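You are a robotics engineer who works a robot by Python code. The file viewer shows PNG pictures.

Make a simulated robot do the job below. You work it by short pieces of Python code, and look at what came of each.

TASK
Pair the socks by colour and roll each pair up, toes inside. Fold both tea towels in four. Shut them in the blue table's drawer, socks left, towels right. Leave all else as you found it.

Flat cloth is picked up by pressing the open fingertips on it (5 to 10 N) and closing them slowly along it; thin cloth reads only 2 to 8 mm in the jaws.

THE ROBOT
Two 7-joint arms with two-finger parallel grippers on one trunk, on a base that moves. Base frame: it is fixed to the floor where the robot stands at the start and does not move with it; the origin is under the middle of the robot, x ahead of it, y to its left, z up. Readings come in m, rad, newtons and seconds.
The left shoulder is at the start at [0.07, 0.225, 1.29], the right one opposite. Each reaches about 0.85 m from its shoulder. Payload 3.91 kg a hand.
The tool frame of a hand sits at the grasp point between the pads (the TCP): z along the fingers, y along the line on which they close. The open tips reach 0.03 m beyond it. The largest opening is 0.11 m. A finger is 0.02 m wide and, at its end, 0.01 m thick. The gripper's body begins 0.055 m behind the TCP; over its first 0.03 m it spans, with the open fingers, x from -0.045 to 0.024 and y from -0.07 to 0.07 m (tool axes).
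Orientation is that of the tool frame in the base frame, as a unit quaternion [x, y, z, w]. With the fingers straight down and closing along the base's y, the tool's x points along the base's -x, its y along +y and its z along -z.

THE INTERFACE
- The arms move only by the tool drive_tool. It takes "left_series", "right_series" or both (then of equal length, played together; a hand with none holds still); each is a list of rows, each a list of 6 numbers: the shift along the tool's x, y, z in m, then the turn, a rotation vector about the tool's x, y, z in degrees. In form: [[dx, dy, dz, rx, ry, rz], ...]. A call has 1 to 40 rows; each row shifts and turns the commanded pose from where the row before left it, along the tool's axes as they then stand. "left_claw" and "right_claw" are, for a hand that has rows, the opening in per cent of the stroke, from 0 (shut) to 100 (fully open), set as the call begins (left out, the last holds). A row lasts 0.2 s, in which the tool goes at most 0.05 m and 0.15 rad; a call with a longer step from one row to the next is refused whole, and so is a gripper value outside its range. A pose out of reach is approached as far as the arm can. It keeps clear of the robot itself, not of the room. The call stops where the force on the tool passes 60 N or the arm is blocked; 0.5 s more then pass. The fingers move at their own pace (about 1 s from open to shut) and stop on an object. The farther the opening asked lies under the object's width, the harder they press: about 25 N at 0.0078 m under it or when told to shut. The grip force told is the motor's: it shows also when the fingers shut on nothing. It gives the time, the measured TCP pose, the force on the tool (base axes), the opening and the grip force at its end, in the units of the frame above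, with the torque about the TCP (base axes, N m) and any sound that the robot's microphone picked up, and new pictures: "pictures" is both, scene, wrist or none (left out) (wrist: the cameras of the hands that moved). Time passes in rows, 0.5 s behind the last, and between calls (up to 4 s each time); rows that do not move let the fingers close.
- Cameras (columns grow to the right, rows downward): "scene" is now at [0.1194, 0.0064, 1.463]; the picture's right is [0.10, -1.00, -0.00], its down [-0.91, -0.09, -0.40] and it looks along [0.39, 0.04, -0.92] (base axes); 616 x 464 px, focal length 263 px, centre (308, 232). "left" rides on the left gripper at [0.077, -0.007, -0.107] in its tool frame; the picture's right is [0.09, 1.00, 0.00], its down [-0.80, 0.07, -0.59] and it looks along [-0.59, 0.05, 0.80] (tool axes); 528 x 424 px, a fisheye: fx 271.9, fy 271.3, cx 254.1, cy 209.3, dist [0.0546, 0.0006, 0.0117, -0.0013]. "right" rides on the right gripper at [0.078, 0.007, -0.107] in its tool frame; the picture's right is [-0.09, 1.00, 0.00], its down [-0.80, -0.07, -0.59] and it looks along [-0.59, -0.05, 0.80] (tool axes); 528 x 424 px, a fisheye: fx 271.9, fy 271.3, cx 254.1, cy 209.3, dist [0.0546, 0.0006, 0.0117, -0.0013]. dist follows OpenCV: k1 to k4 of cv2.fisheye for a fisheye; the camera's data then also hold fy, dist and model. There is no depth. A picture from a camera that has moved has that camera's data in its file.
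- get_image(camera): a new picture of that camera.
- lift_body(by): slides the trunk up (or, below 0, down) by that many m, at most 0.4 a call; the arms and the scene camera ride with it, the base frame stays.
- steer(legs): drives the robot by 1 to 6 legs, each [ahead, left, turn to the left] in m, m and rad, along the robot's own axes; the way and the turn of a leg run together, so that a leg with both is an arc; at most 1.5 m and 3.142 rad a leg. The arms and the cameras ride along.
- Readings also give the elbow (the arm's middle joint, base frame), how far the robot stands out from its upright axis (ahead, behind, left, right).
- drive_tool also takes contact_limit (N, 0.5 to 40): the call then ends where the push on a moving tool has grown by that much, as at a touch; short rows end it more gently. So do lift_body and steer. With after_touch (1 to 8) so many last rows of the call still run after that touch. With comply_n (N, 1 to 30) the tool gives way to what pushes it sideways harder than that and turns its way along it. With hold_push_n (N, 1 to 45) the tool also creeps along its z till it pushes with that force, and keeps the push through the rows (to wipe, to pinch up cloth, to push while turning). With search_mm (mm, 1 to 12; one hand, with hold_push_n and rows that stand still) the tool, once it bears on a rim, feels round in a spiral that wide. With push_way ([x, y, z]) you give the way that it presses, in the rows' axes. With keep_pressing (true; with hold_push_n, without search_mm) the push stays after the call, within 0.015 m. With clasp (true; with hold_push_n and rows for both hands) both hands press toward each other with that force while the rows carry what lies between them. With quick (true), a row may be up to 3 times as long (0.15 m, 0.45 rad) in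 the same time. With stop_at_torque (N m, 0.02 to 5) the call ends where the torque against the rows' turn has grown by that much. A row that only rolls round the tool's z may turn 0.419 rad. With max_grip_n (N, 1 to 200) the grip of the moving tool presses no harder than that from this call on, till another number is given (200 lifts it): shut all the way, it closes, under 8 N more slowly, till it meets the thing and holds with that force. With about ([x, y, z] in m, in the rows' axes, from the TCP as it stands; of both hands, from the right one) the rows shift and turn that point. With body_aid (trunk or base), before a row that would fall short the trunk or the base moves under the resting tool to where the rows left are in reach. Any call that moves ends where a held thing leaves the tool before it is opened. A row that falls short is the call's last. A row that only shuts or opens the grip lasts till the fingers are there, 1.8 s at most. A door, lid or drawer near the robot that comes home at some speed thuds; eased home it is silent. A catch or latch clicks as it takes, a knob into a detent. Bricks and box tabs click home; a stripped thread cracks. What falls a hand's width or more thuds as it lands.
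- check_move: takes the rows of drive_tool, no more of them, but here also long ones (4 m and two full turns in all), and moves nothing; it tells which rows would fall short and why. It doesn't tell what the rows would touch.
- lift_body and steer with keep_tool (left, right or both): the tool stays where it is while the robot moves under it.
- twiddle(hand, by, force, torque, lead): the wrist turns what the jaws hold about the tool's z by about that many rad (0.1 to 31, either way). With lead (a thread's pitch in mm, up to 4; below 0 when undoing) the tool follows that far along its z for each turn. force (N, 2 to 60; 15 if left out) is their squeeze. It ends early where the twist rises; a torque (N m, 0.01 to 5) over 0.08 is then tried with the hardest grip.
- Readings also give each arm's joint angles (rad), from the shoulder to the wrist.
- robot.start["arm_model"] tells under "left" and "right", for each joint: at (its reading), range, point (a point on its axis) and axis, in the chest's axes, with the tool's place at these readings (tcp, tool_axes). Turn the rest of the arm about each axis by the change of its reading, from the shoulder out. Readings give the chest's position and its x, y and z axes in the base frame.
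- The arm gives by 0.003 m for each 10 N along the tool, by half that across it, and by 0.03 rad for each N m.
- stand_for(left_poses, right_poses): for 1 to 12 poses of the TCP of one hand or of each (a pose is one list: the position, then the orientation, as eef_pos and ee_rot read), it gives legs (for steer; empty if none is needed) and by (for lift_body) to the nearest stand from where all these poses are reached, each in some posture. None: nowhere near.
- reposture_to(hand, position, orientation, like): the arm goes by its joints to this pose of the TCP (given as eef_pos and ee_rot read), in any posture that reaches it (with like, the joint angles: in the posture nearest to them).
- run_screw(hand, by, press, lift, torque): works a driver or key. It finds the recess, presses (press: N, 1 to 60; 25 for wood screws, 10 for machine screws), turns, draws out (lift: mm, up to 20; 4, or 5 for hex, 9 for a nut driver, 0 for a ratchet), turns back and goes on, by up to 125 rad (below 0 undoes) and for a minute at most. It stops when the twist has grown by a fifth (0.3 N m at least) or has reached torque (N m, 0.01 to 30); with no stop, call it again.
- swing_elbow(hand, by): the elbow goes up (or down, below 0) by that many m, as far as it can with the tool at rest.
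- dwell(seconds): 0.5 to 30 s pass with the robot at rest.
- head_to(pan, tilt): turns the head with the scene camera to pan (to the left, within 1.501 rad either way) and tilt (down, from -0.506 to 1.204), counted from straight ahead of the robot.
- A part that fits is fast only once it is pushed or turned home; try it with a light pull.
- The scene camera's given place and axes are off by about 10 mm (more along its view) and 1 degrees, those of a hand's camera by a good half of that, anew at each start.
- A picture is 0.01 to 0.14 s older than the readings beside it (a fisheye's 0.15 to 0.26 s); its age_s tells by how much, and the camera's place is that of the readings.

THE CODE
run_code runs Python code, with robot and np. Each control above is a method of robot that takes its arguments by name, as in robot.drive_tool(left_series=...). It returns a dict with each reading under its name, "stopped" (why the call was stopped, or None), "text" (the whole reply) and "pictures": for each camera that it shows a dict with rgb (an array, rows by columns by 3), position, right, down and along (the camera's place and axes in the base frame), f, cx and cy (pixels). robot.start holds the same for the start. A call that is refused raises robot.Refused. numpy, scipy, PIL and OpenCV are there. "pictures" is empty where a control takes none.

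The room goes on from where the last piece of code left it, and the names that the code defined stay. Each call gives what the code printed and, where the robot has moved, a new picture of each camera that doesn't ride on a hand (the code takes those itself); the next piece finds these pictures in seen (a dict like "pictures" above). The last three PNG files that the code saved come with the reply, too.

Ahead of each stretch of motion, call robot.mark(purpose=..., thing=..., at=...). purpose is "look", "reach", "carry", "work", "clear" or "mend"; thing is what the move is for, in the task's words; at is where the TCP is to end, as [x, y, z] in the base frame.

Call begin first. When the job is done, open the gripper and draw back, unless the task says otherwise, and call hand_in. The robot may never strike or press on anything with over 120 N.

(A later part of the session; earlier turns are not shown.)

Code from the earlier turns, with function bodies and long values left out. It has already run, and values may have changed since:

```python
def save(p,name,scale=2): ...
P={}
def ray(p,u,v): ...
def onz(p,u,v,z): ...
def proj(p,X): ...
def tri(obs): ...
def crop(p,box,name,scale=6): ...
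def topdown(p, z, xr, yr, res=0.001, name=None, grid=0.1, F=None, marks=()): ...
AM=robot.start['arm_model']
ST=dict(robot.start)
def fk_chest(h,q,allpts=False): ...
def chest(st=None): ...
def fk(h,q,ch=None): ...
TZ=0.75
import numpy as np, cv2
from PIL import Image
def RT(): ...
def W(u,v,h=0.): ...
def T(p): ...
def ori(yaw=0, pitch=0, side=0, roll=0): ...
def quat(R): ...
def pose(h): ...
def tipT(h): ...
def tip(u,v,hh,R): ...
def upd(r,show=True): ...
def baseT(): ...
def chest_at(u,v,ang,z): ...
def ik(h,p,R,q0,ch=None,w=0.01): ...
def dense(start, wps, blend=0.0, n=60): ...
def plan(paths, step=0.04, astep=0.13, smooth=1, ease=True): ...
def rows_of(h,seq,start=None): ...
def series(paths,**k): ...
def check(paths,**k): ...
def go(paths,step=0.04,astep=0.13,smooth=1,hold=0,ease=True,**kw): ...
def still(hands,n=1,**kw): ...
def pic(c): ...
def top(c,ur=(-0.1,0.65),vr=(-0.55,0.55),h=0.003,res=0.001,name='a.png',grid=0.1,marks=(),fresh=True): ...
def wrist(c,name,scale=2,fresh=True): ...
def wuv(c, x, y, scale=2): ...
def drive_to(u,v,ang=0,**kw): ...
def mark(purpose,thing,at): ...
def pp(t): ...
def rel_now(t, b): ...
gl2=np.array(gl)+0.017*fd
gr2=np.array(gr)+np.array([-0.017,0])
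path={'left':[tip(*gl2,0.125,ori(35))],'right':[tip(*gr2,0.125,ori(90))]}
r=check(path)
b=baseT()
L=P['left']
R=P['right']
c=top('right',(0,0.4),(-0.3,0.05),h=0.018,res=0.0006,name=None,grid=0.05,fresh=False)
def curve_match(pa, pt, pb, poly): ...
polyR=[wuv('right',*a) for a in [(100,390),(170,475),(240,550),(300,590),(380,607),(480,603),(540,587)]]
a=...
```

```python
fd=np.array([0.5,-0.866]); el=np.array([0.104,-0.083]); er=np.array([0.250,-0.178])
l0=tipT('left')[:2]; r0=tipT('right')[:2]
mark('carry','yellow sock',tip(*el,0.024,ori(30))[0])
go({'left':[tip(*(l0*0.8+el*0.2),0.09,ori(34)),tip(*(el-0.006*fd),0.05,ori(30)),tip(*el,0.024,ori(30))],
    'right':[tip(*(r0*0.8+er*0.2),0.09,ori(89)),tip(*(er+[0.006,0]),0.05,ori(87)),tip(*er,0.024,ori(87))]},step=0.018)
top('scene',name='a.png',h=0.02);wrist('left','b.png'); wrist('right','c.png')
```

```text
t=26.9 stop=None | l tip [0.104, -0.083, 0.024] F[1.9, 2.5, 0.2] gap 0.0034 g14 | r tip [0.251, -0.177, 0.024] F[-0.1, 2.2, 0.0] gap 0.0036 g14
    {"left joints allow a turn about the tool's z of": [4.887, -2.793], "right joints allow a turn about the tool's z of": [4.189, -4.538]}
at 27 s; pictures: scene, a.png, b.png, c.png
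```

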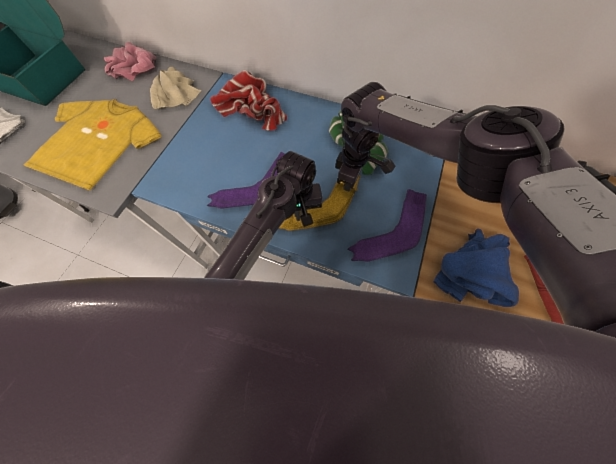

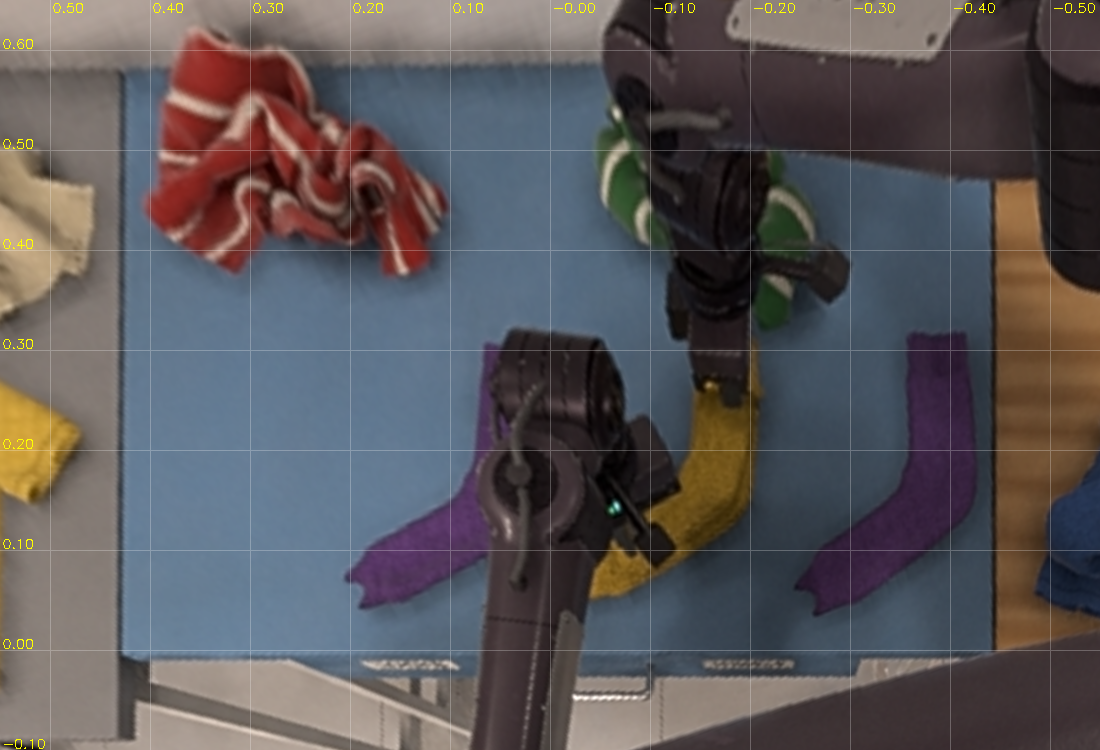

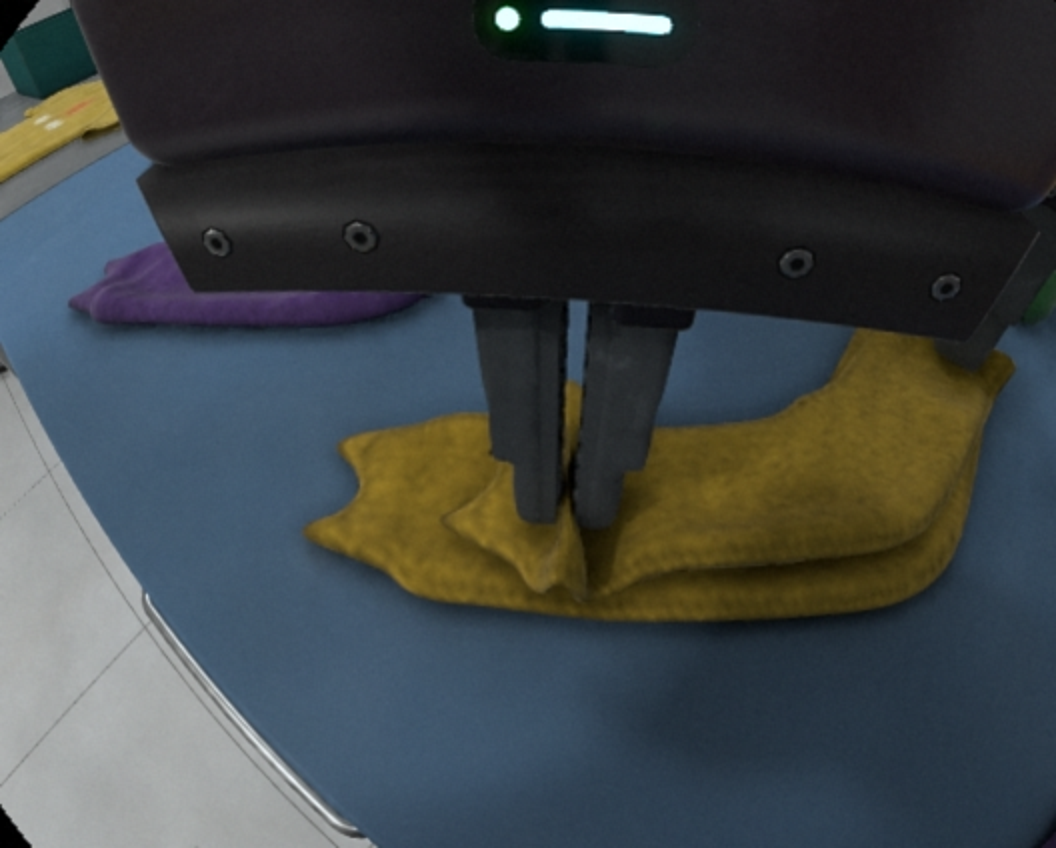

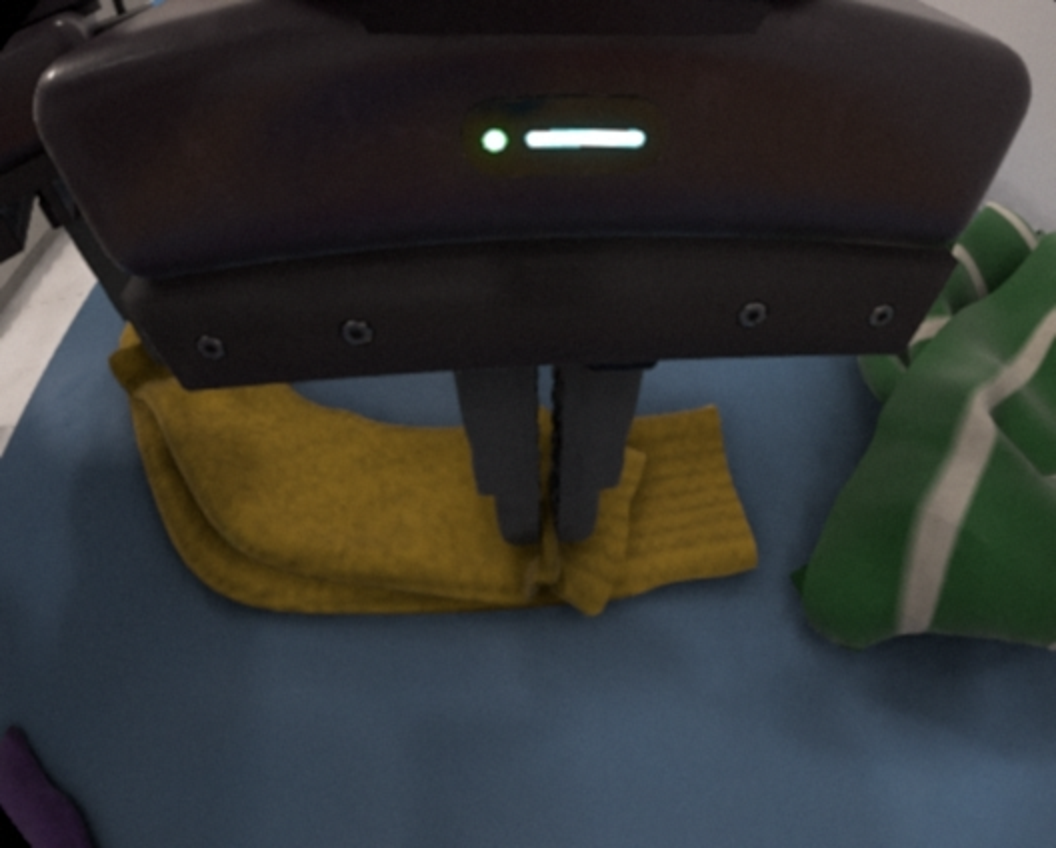

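```python
mark('clear','yellow sock',tip(*(el-0.02*fd),0.075,ori(30))[0])
go({'left':[tip(*el,0.018,ori(30))],'right':[tip(*er,0.018,ori(87))]})
go({'left':[tip(*(el-0.02*fd),0.018,ori(30))],'right':[tip(*(er+[0.02,-0.001]),0.018,ori(87))]},step=0.007,left_claw=42,right_claw=42,max_grip_n=200)
go({'left':[tip(*(el-0.02*fd),0.07,ori(30))],'right':[tip(*(er+[0.02,-0.001]),0.07,ori(87))]},step=0.03)
top('scene',name='a.png',h=0.02);wrist('left','b.png'); wrist('right','c.png')
```

```text
t=27.5 stop=None | l tip [0.104, -0.083, 0.018] F[1.3, 1.4, 0.1] gap 0.0034 g15 | r tip [0.25, -0.178, 0.019] F[0.2, 1.2, 0.5] gap 0.0036 g14
    {"left joints allow a turn about the tool's z of": [4.887, -2.618], "right joints allow a turn about the tool's z of": [4.189, -4.538]}
t=29.6 stop=None | l tip [0.094, -0.065, 0.018] F[1.3, 2.9, -2.1] gap 0.0465 g0 | r tip [0.27, -0.18, 0.019] F[-0.7, 2.6, 0.6] gap 0.0463 g0
    {"left joints allow a turn about the tool's z of": [4.887, -3.142], "right joints allow a turn about the tool's z of": [2.618, -4.363]}
t=31.2 stop=None | l tip [0.094, -0.066, 0.069] F[0.1, 1.7, 0.5] gap 0.0465 g0 | r tip [0.27, -0.179, 0.069] F[-1.0, 1.5, 0.4] gap 0.0463 g0
    {"left joints allow a turn about the tool's z of": [0.175, -3.316], "right joints allow a turn about the tool's z of": [2.269, -4.538]}
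at 31 s; pictures: scene, a.png, b.png, c.png
```

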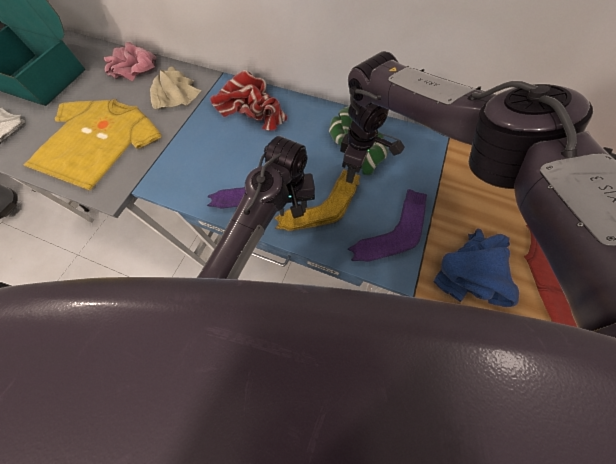

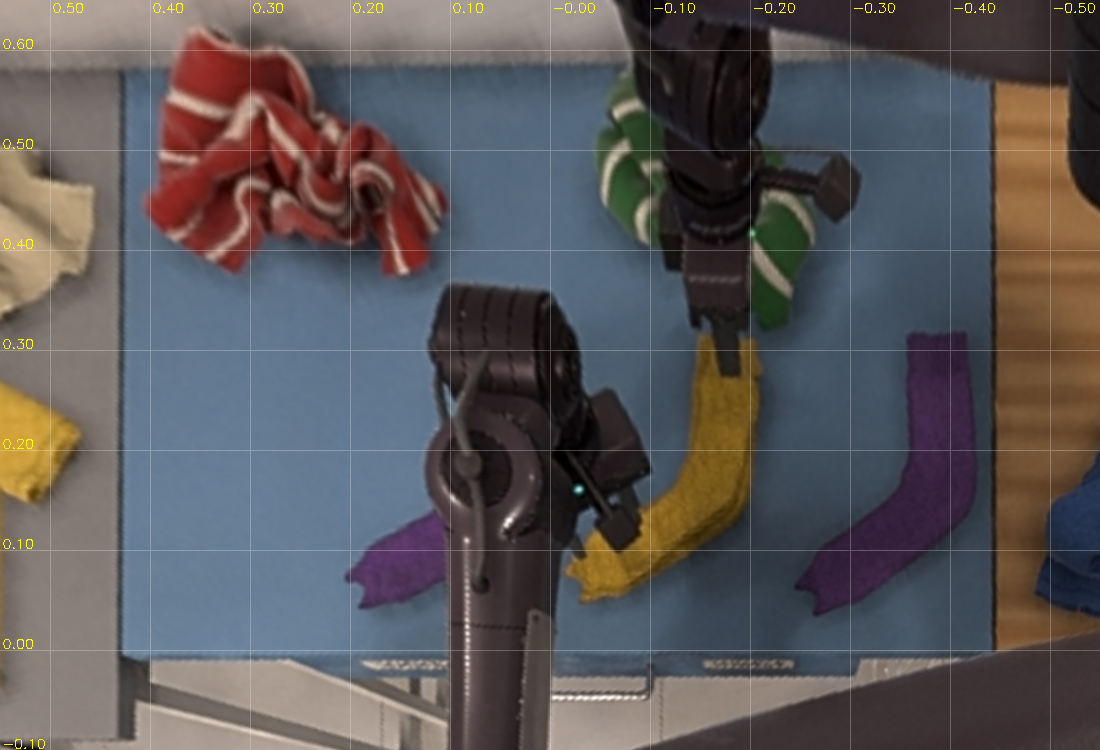

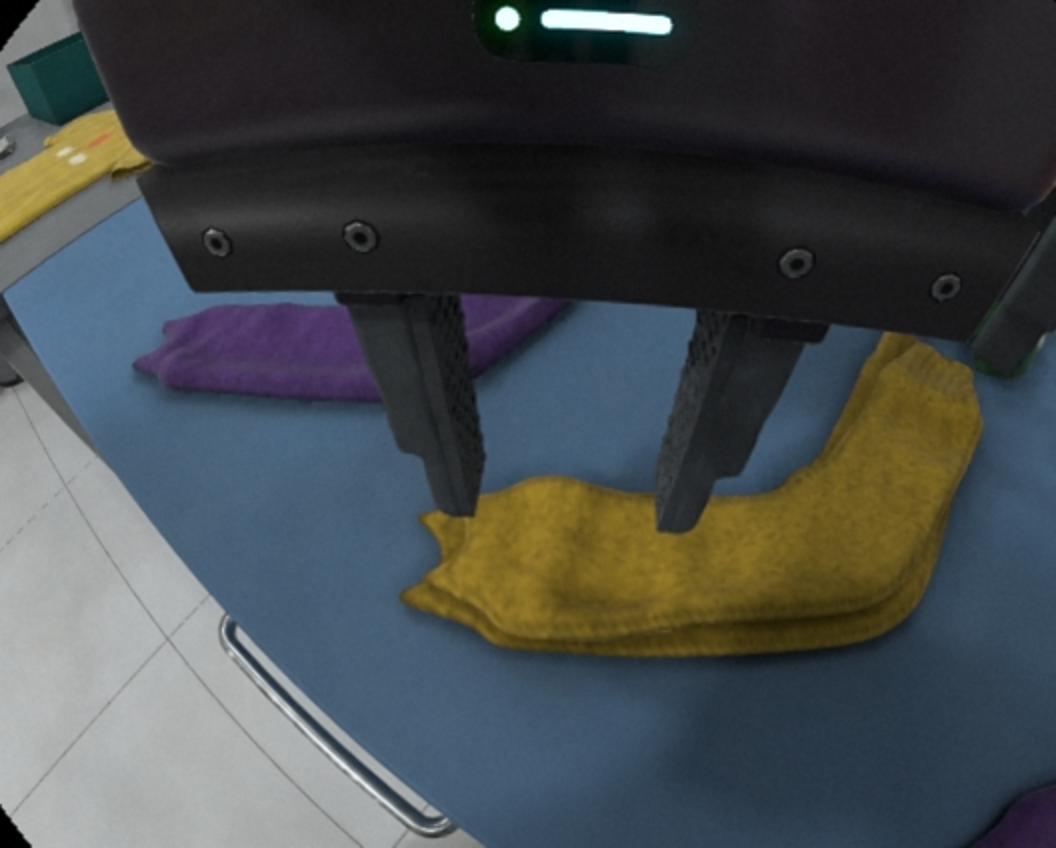

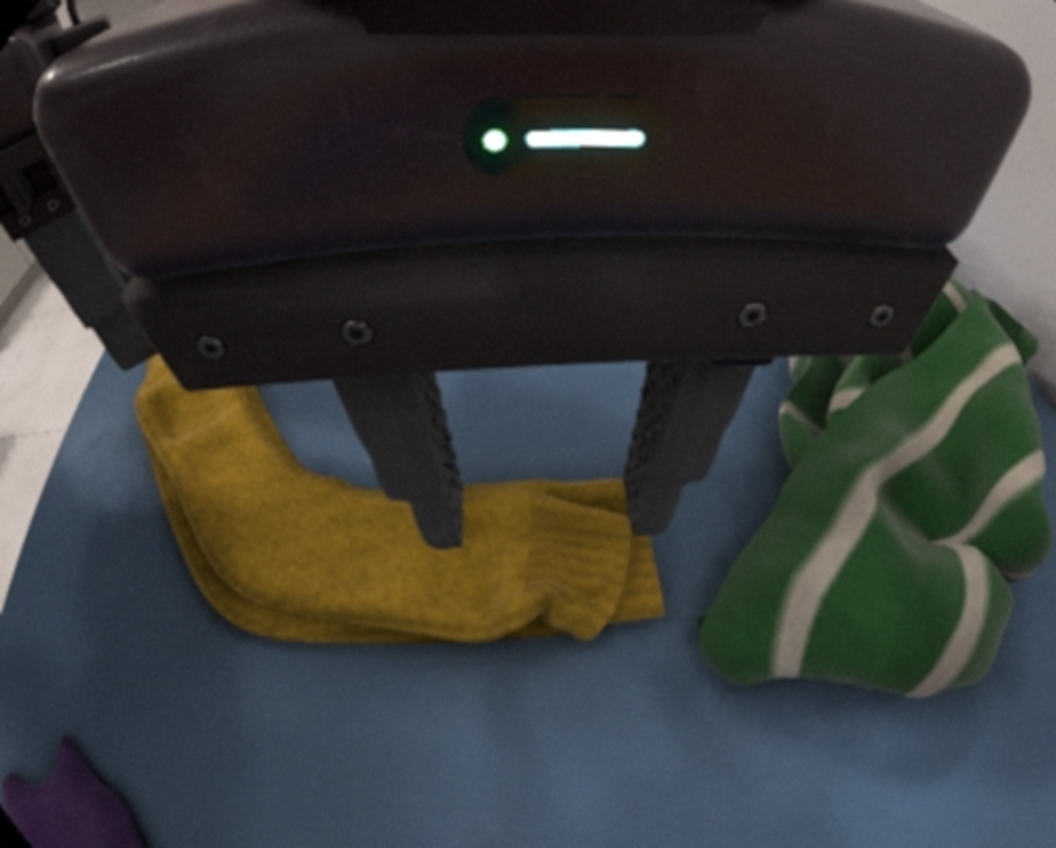

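```python
L=P['left'];R=P['right']
a=top('left',(0,0.35),(-0.28,0.05),h=0.022,res=0.0005,name=None,grid=0.05,fresh=False);c=top('right',(0,0.35),(-0.28,0.05),h=0.022,res=0.0005,name=None,grid=0.05,fresh=False)
Image.fromarray(np.hstack([a,c])).save('a.png')
for nm,a in [('low toe1',(421,517)),('low toe2',(402,597)),('up toe2',(426,580)),('notch',(444,560))]:
    print(nm,T(onz(L,*wuv('left',*a),TZ+0.016)))
def ikbest(h,p,R,ch=None,n=12,seed=0):
    rng=np.random.default_rng(seed); lo,hi=np.array(AM[h]['range']).T; best=None
    for i in range(n):
        q0=np.array(ST[h+'_joint angles']) if i==0 else rng.uniform(lo*0.6,hi*0.6)
        q,e,a=ik(h,p,R,q0,ch,w=0.002); m=np.min(np.minimum(q-lo,hi-q))
        s=(e<0.002 and a<0.02,m)
        if best is None or s>best[0]: best=(s,q)
    return best
for h in('left','right'):
    for nm,pos,yaw in [('foot',(0.12,-0.11),30),('leg',(0.2,-0.175),88)]:
        for side in(-45,-25,0,25,45):
            t=tip(*pos,0.02,ori(yaw,0,side)); s,q=ikbest(h,*t)
            print(h,nm,side,s[0],round(s[1],2),q.round(2))
```

```text
low toe1 [ 0.0812 -0.0147  0.016 ]
low toe2 [ 0.0516 -0.031   0.016 ]
up toe2 [ 0.0623 -0.0339  0.016 ]
notch [ 0.0726 -0.0341  0.016 ]
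left foot -45 True 0.82 [ 0.67  0.72 -1.31  1.46 -0.57  0.04  2.18]
left foot -25 True 0.6 [ 0.85  0.59 -1.39  1.47 -0.86 -0.28  2.4 ]
left foot 0 True 0.32 [ 0.18 -0.09 -0.44  1.4   0.02 -1.6   0.69]
left foot 25 True 0.2 [ 0.56 -0.19 -0.99  0.84  0.88 -1.81  0.23]
left foot 45 False 0.0 [ 0.76 -0.4  -0.89  0.32 -0.08 -1.79  1.1 ]
left leg -45 True 0.34 [ 1.15  0.21 -2.12  1.42 -0.16 -0.85 -2.66]
left leg -25 True 0.51 [ 1.16  0.14 -1.87  1.25 -0.75 -0.57 -2.49]
left leg 0 True 0.14 [ 1.14 -0.26 -1.65  0.43 -1.2  -0.2  -2.78]
left leg 25 False 0.0 [ 0.94 -0.4  -0.2   0.18 -0.16 -1.55  1.88]
left leg 45 False 0.0 [ 0.96 -0.4  -0.12  0.14 -0.07 -1.76  1.79]
right foot -45 False 0.0 [ 0.67 -0.4  -1.24  0.53 -0.05 -1.74  0.86]
right foot -25 True 0.21 [ 0.52 -0.19 -1.    0.96 -0.   -1.69  0.67]
right foot 0 True 0.24 [ 0.32 -0.17 -0.48  1.2  -0.5  -1.56  0.75]
right foot 25 True 0.48 [ 1.04  0.27 -1.57  1.13 -0.99 -0.01  2.06]
right foot 45 True 0.57 [ 0.94  0.34 -1.49  0.99 -0.89  0.35  1.85]
right leg -45 True 0.73 [ 0.66  0.34 -1.58  1.41  0.37 -1.27 -0.1 ]
right leg -25 True 0.68 [ 0.53  0.28 -1.01  1.37 -0.6  -1.25  0.27]
right leg 0 True 0.4 [ 1.31  0.09 -1.99  0.96 -1.06  0.03  1.24]
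right leg 25 True 0.18 [ 0.79 -0.22  0.08  0.44 -0.33 -1.64 -0.78]
right leg 45 False 0.09 [ 0.97 -0.2   0.24  0.12 -0.   -1.72 -1.12]
at 31 s; pictures: a.png
```

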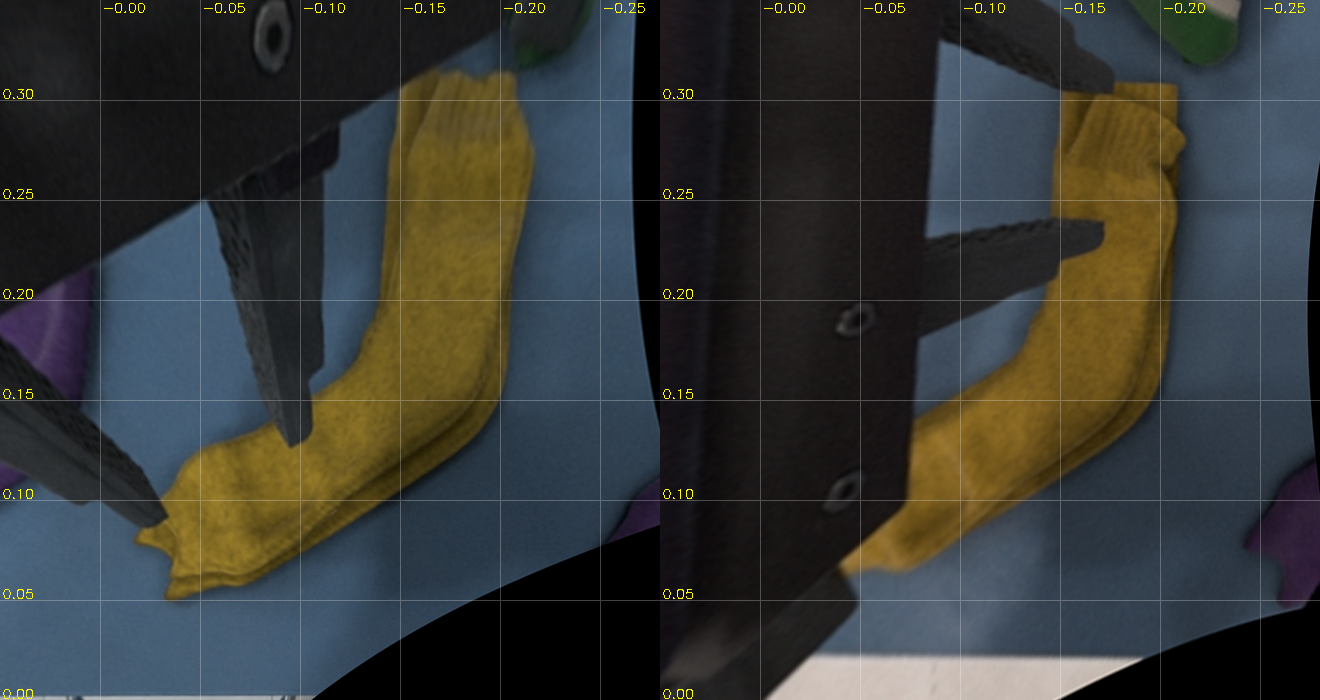

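```python
def tiltrange(h,pos,yaw,ch,mode='side',hh=0.02):
    ok=[]
    for s in(-50,-40,-25,0,25,40,50):
        Rm=ori(yaw,0,s) if mode=='side' else ori(yaw,s,0)
        sc,q=ikbest(h,*tip(*pos,hh,Rm),ch=ch,n=5)
        ok.append('%d:%s'%(s,('%.2f'%sc[1]) if sc[0] else '--'))
    return ' '.join(ok)
for b in [(-0.32,-0.265,15,1.29),(-0.33,-0.42,15,1.29),(-0.33,-0.42,15,1.2),(-0.32,-0.265,40,1.25),(-0.30,-0.05,25,1.25)]:
    ch=chest_at(*b); print(b)
    for h in('left','right'):
        for nm,pos,yaw in [('foot',(0.11,-0.1),30),('leg',(0.2,-0.175),88)]:
            print('  ',h,nm,tiltrange(h,pos,yaw,ch))
```

```text
(-0.32, -0.265, 15, 1.29)
   left foot -50:0.85 -40:0.77 -25:0.60 0:0.34 25:0.18 40:0.13 50:--
   left leg -50:0.26 -40:0.18 -25:0.32 0:0.15 25:-- 40:-- 50:--
   right foot -50:-- -40:0.00 -25:0.15 0:0.22 25:0.49 40:0.57 50:0.59
   right leg -50:0.70 -40:0.74 -25:0.59 0:0.41 25:0.15 40:-- 50:--
(-0.33, -0.42, 15, 1.29)
   left foot -50:0.38 -40:0.35 -25:0.27 0:0.39 25:0.25 40:0.17 50:0.19
   left leg -50:0.57 -40:0.54 -25:0.51 0:0.32 25:-- 40:-- 50:--
   right foot -50:-- -40:-- -25:-- 0:-- 25:-- 40:0.02 50:0.05
   right leg -50:0.10 -40:0.18 -25:0.11 0:-- 25:-- 40:-- 50:--
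(-0.33, -0.42, 15, 1.2)
   left foot -50:0.81 -40:0.69 -25:0.49 0:0.16 25:0.01 40:-- 50:--
   left leg -50:0.62 -40:0.61 -25:0.41 0:0.26 25:0.19 40:-- 50:--
   right foot -50:-- -40:-- -25:-- 0:-- 25:0.07 40:0.23 50:0.25
   right leg -50:0.30 -40:0.30 -25:0.20 0:0.00 25:-- 40:-- 50:--
(-0.32, -0.265, 40, 1.25)
   left foot -50:0.64 -40:0.59 -25:0.44 0:0.05 25:-- 40:-- 50:--
   left leg -50:0.01 -40:0.00 -25:0.00 0:-- 25:-- 40:-- 50:--
   right foot -50:-- -40:-- -25:0.04 0:0.26 25:0.64 40:0.80 50:0.88
   right leg -50:0.49 -40:0.60 -25:0.57 0:0.36 25:0.29 40:0.20 50:0.00
(-0.3, -0.05, 25, 1.25)
   left foot -50:0.62 -40:0.53 -25:0.23 0:-- 25:-- 40:-- 50:--
   left leg -50:0.00 -40:-- -25:-- 0:-- 25:-- 40:-- 50:--
   right foot -50:-- -40:0.00 -25:0.14 0:0.34 25:0.62 40:0.76 50:0.83
   right leg -50:0.52 -40:0.45 -25:0.49 0:0.44 25:0.27 40:0.07 50:--
at 31 s; pictures: none, as the robot has not moved
```

```python
import io,contextlib
_upd=upd
def upd(r,show=True):
    r2={k:v for k,v in r.items() if 'allow a turn' not in k}
    for k,v in r.items():
        if 'allow a turn' in k: ST[k]=v
    _upd(r2,show); return r
toe=np.array([0.068,-0.022]); fd=np.array([0.5,-0.866])
def F(s,n=0): return toe+s*fd+n*np.array([-fd[1],fd[0]])
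mark('reach','yellow socks',tip(*F(0.023),0.013,ori(30,0,-3))[0])
go({'left':[tip(*F(0.025),0.045,ori(30,0,-3)),tip(*F(0.023),0.014,ori(30,0,-3))],'right':[tip(0.27,-0.31,0.09,ori(87)),tip(0.27,-0.385,0.09,ori(87))]},step=0.035)
still(['left'],3,hold_push_n=7)
wrist('left','a.png')
r=upd(robot.drive_tool(left_series=[[0,-0.008,0,0,0,0],[0,-0.008,0,0,0,0],[0,-0.004,0,0,0,0],[0]*6,[0]*6],left_claw=0,hold_push_n=7,max_grip_n=20,pictures='none'))
wrist('left','b.png'); wrist('right','c.png')
```

```text
t=33.7 stop=None | l tip [0.08, -0.043, 0.014] F[-0.0, 1.3, 2.2] gap 0.0465 g0 | r tip [0.27, -0.385, 0.09] F[-1.5, 1.6, 1.4] gap 0.0463 g0
t=34.5 stop=None | l tip [0.08, -0.043, 0.013] F[-0.8, 0.6, 7.9] gap 0.0465 g0 | r tip [0.27, -0.385, 0.09] F[-1.4, 1.5, 1.3] gap 0.0463 g0
    {'left_mean force': [-0.44, 0.89, 3.87], 'right_mean force': [-1.93, 0.85, 1.35]}
t=36.2 stop=None | l tip [0.091, -0.06, 0.014] F[2.0, 1.2, 5.7] gap 0.0047 g23 | r tip [0.27, -0.385, 0.09] F[-1.4, 1.5, 1.3] gap 0.0463 g0
    {'left_mean force': [0.49, 1.19, 5.45], 'right_mean force': [-1.94, 0.87, 1.35]}
at 36 s; pictures: scene, a.png, b.png, c.png
```

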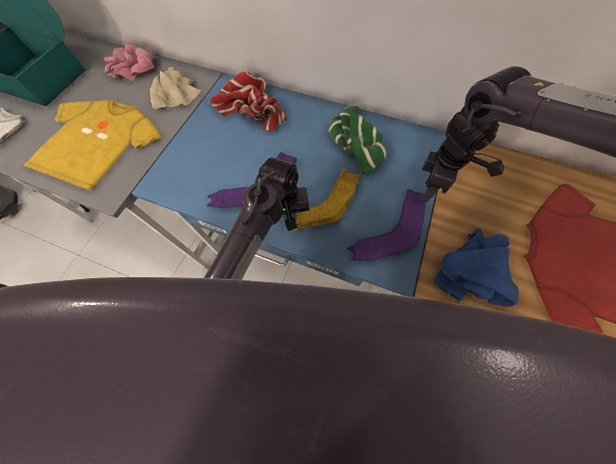

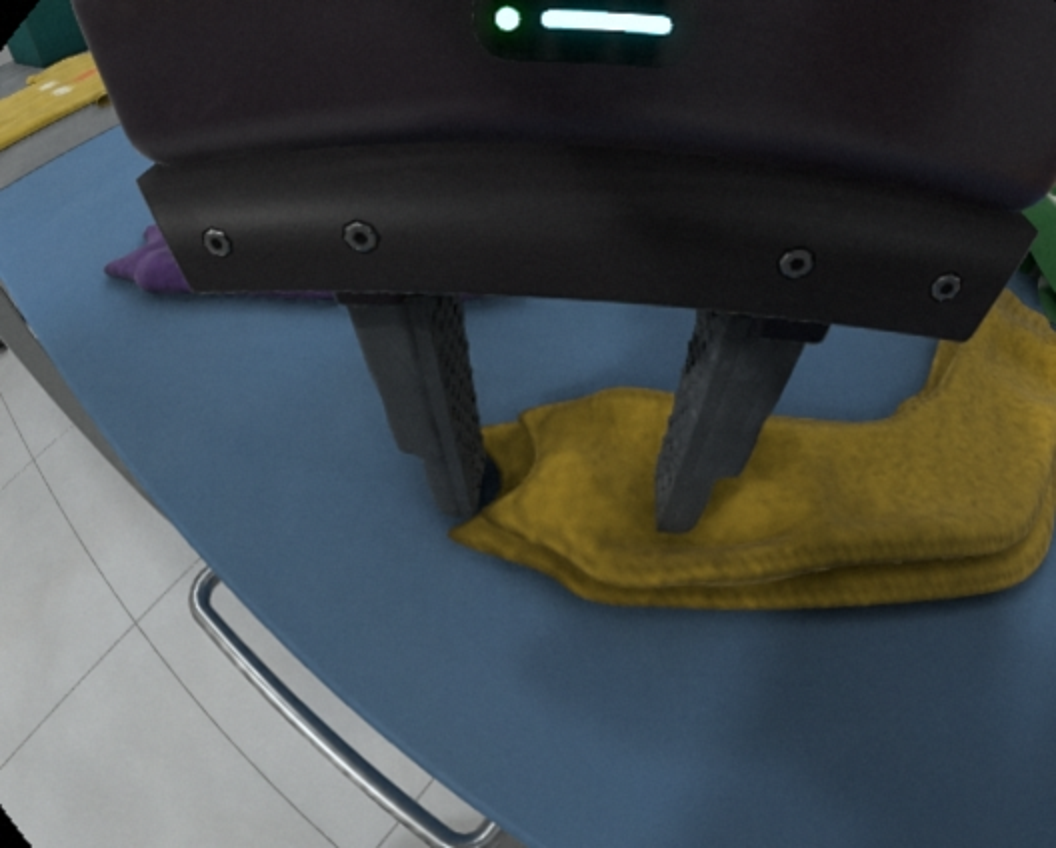

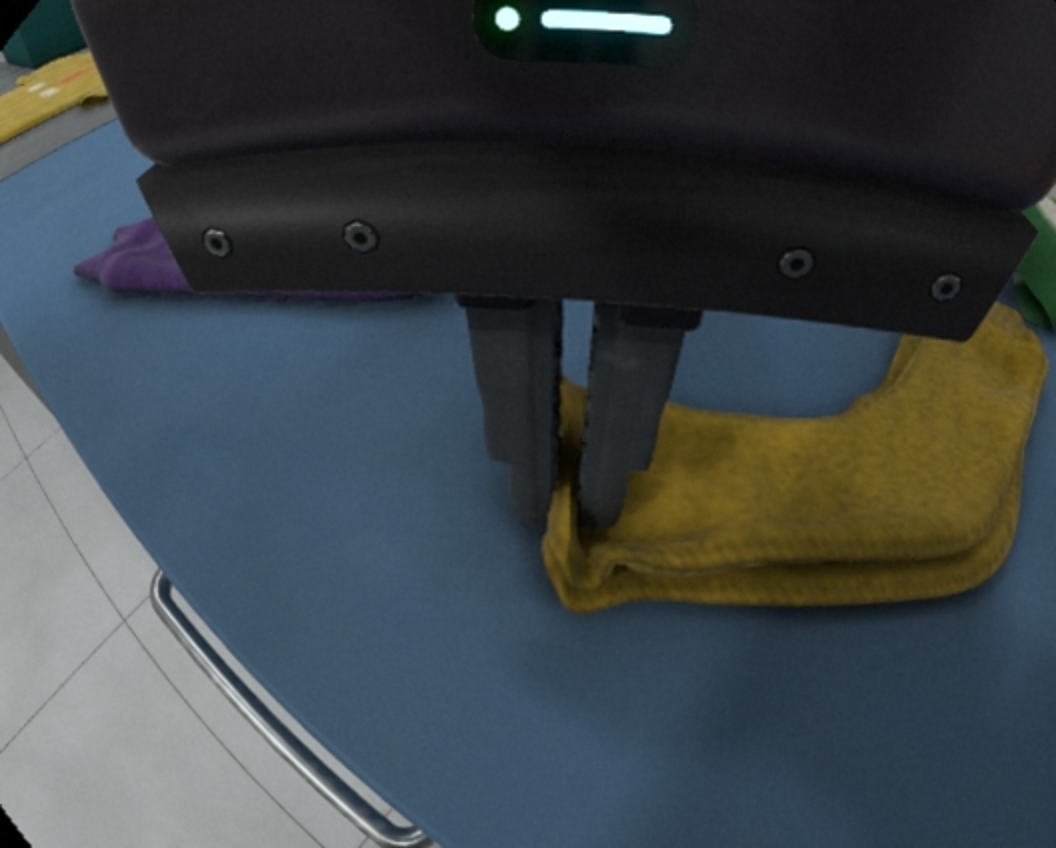

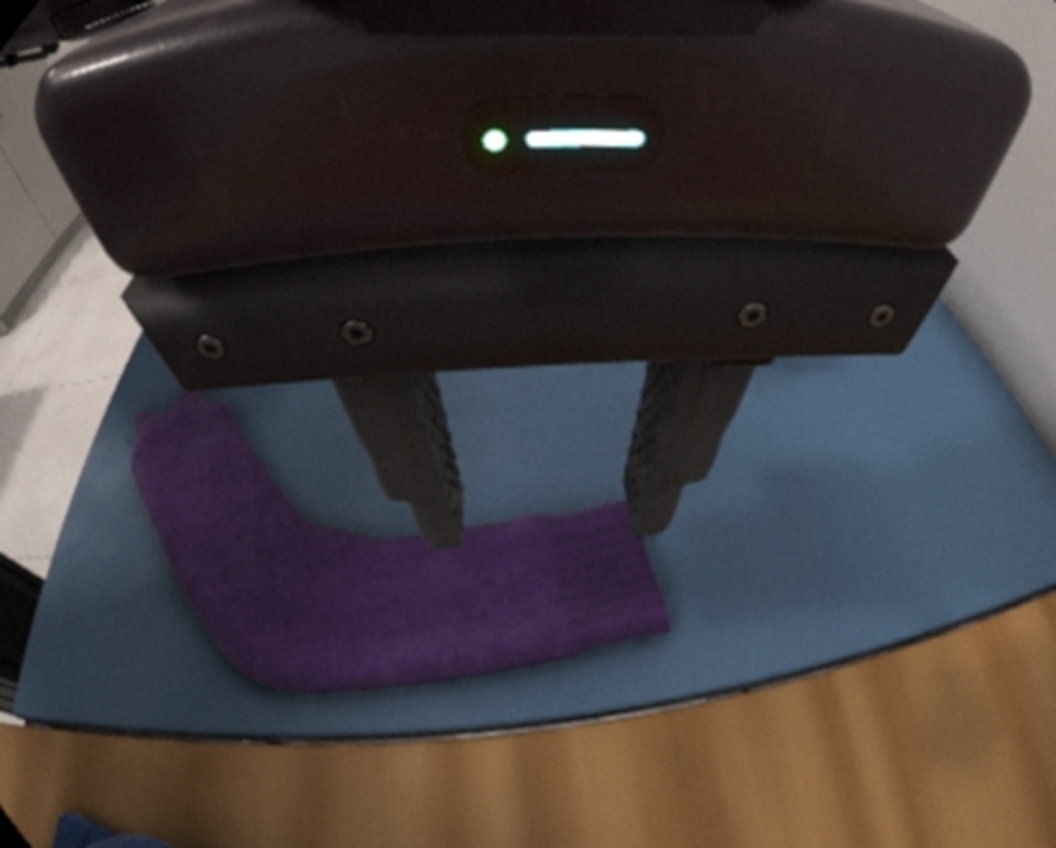

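```python
path={'left':[tip(*F(0.05),0.05,ori(30,0,10)),tip(*F(0.075),0.06,ori(30,0,25)),tip(*F(0.092),0.04,ori(30,0,35))]}
r=check(path,step=0.02)
if 'every row' in r['text']:
    mark('work','yellow socks',path['left'][-1][0])
    go(path,step=0.02)
    print(ST['left_joint angles'])
wrist('left','b.png'); top('scene',(0,0.4),(-0.35,0.1),res=0.0006,name='a.png',h=0.02,grid=0.05)
```

```text
check 7 rows: every row is in reach
t=38.3 stop=None | l tip [0.114, -0.101, 0.037] F[-0.2, 2.9, -2.4] gap 0.0047 g23 | r tip [0.27, -0.385, 0.09] F[-1.2, 2.4, 0.2] gap 0.0463 g0
[0.553, -0.145, -0.876, 0.93, 0.056, -1.936, 0.944]
at 40 s; pictures: scene, b.png, a.png
```

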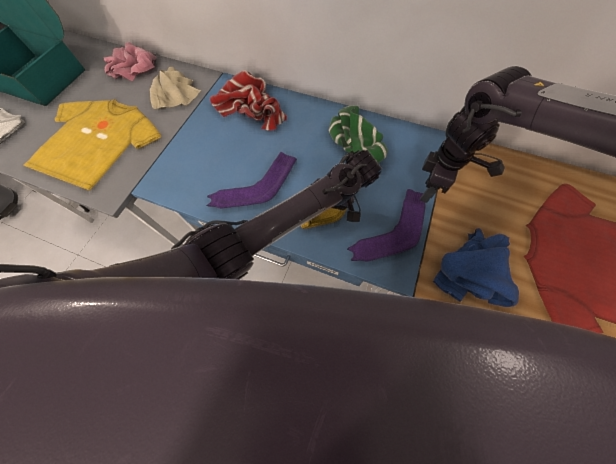

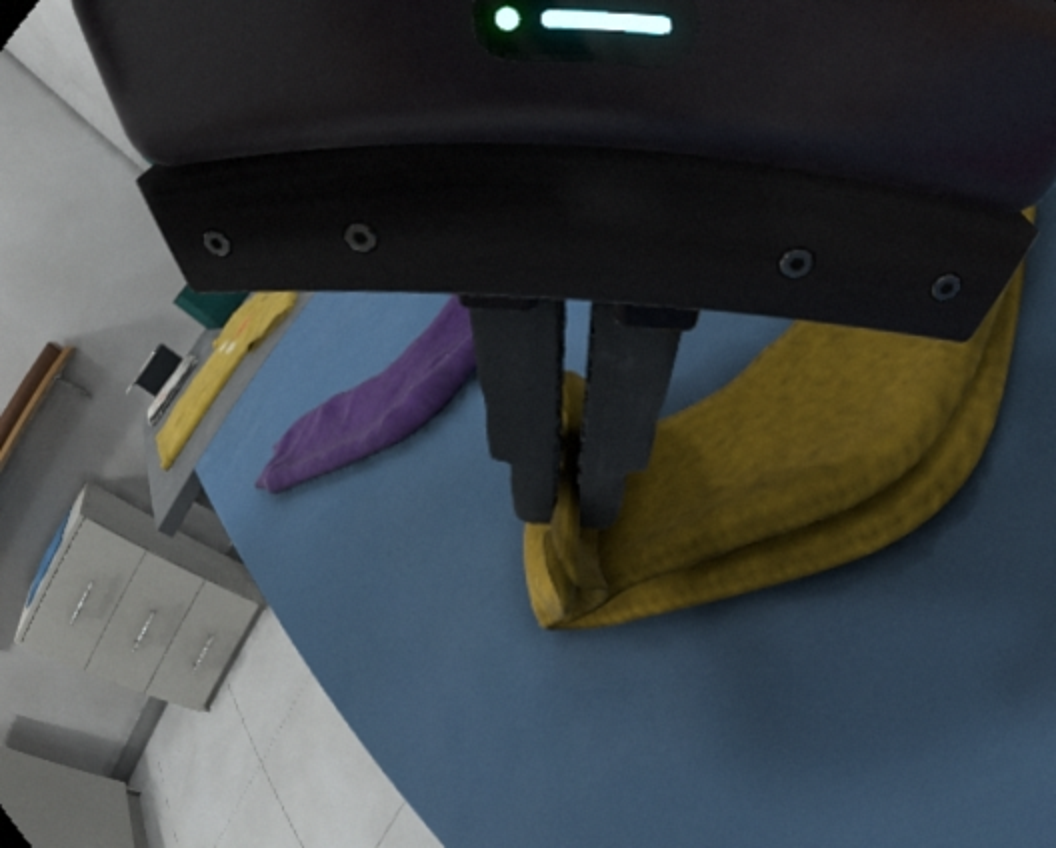

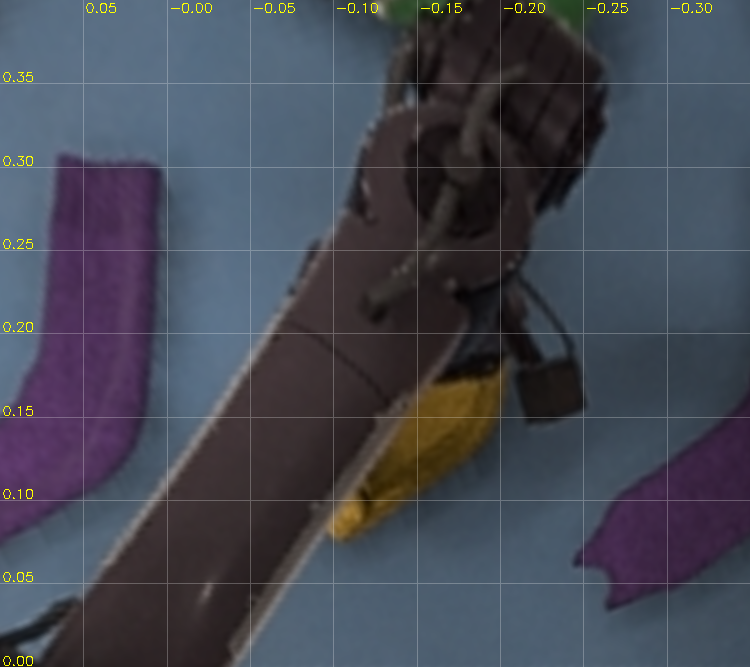

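```python
mark('work','yellow socks',tip(*F(0.11),0.08,ori(30,0,5))[0])
go({'left':[tip(*F(0.099),0.034,ori(30,0,35))]},step=0.01)
still(['left'],1,left_claw=20)
go({'left':[tip(*F(0.125),0.038,ori(30,0,33)),tip(*F(0.145),0.055,ori(30,0,28)),tip(*F(0.12),0.085,ori(30,0,5))]},step=0.02)
wrist('left','b.png'); top('scene',(0,0.4),(-0.35,0.1),res=0.0006,name='a.png',h=0.02,grid=0.05)
```

```text
t=41.7 stop=None | l tip [0.118, -0.108, 0.033] F[0.4, 2.4, -2.3] gap 0.0047 g23 | r tip [0.27, -0.385, 0.09] F[-0.6, 2.1, 0.8] gap 0.0463 g0
t=42.8 stop=None | l tip [0.117, -0.107, 0.033] F[0.2, 2.2, -2.7] gap 0.0216 g0 | r tip [0.27, -0.385, 0.09] F[-0.5, 2.0, 0.8] gap 0.0463 g0
    {'left_mean force': [-0.7, 2.14, -2.62], 'right_mean force': [-1.21, 1.69, 0.85]}
t=43.5 stop=None | l tip [0.119, -0.111, 0.034] F[-0.3, 2.5, -2.3] gap 0.0216 g0 | r tip [0.27, -0.385, 0.09] F[-0.5, 2.0, 0.8] gap 0.0463 g0
    {'left hand out of reach, approached as far as the arm can': "row 1 (row 1: the arm would meet the robot's body; short by 0.008 m and 0.017 rad)"}
   !! left off by 0.0561 0.524
at 43 s; pictures: scene, b.png, a.png
```

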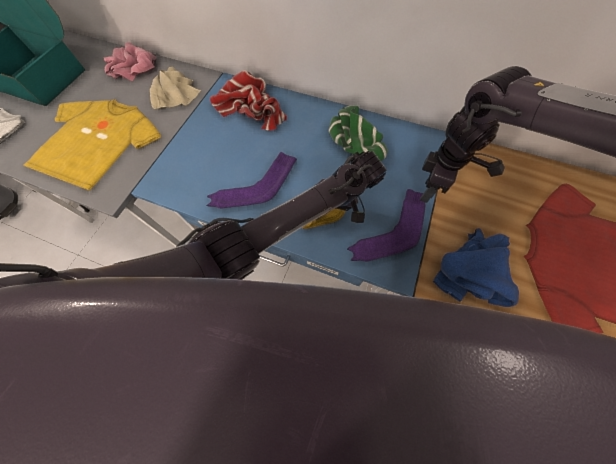

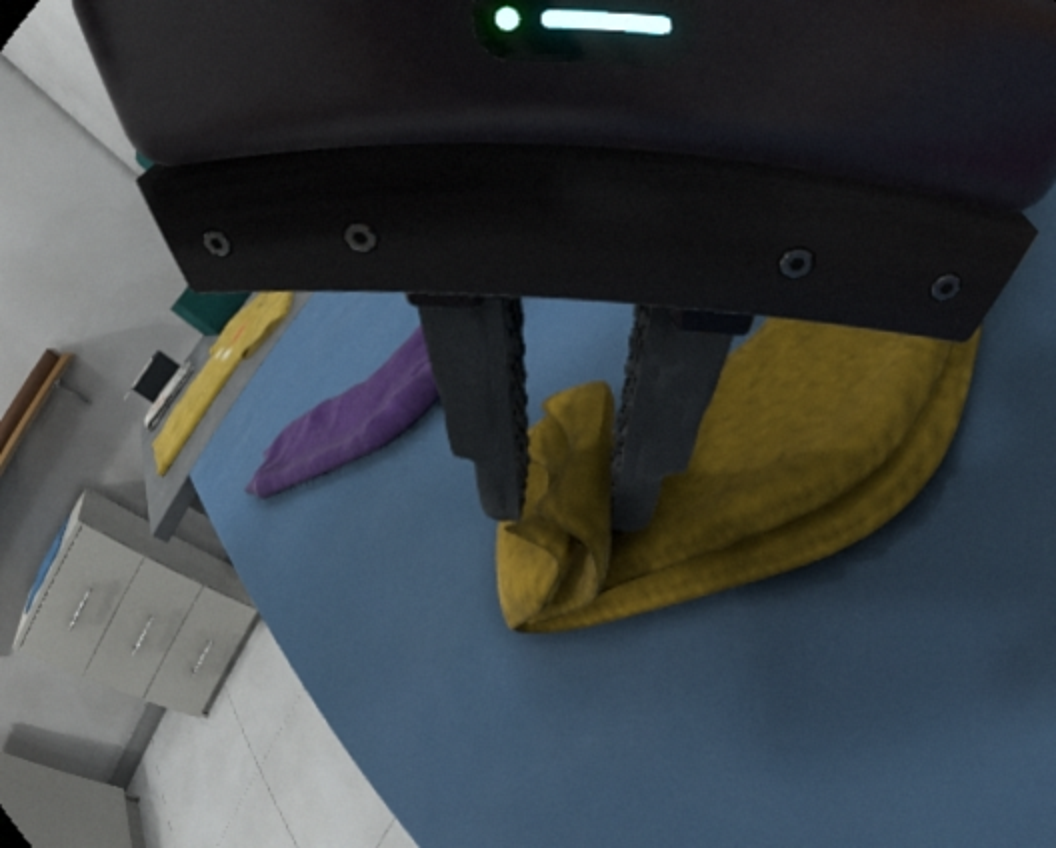

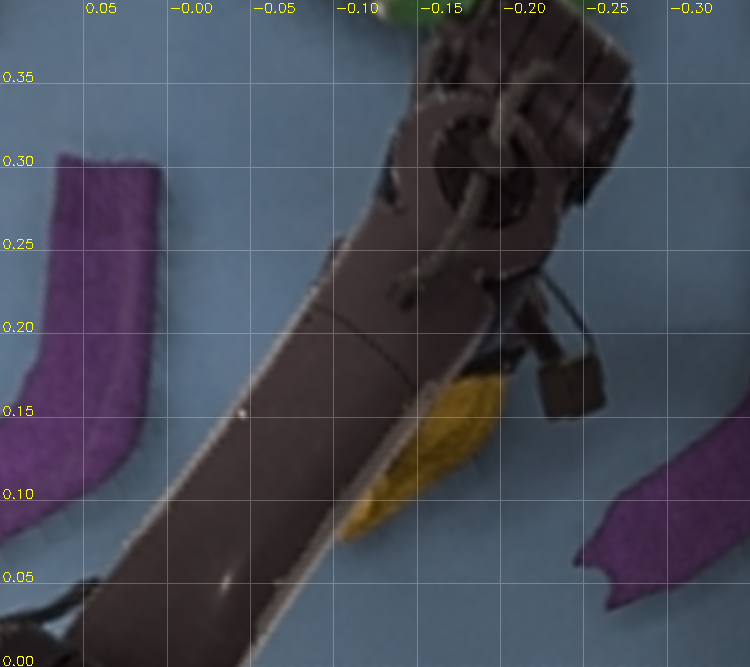

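```python
_go=go
def go(paths,step=0.04,astep=0.13,smooth=1,hold=0,ease=True,force=False,**kw):
    s=series(paths,step=step,astep=astep,smooth=smooth,ease=ease)
    if len(next(iter(s.values())))<=40 and not force:
        r=robot.check_move(**s)
        if 'every row' not in r['text']: raise RuntimeError('not moved: '+r['text'])
    return _go(paths,step=step,astep=astep,smooth=smooth,hold=hold,ease=ease,**kw)
mark('work','yellow socks',pose('left')[0])
drive_to(-0.33,-0.39,15,keep_tool='both')
print(ST['left_joint angles'],ST['stands out'])
check({'left':[tip(*F(0.125),0.038,ori(30,0,33)),tip(*F(0.145),0.055,ori(30,0,28)),tip(*F(0.12),0.085,ori(30,0,5))]},step=0.02)
wrist('left','b.png'); crop(P['left'],(180,80,330,260),'c.png',6)
```

```text
t=46.6 stop=None | l tip [0.118, -0.108, 0.035] F[0.6, 3.1, -1.8] gap 0.0216 g0 | r tip [0.269, -0.382, 0.09] F[-1.7, 2.3, 0.3] gap 0.0463 g0
base [-0.3307 -0.3916 15.5693]
[0.548, 0.054, -0.761, 1.023, 0.007, -1.878, 0.817] [0.64, 0.26, 0.31, 0.38]
check 7 rows: every row is in reach
at 47 s; pictures: scene, b.png, c.png
```

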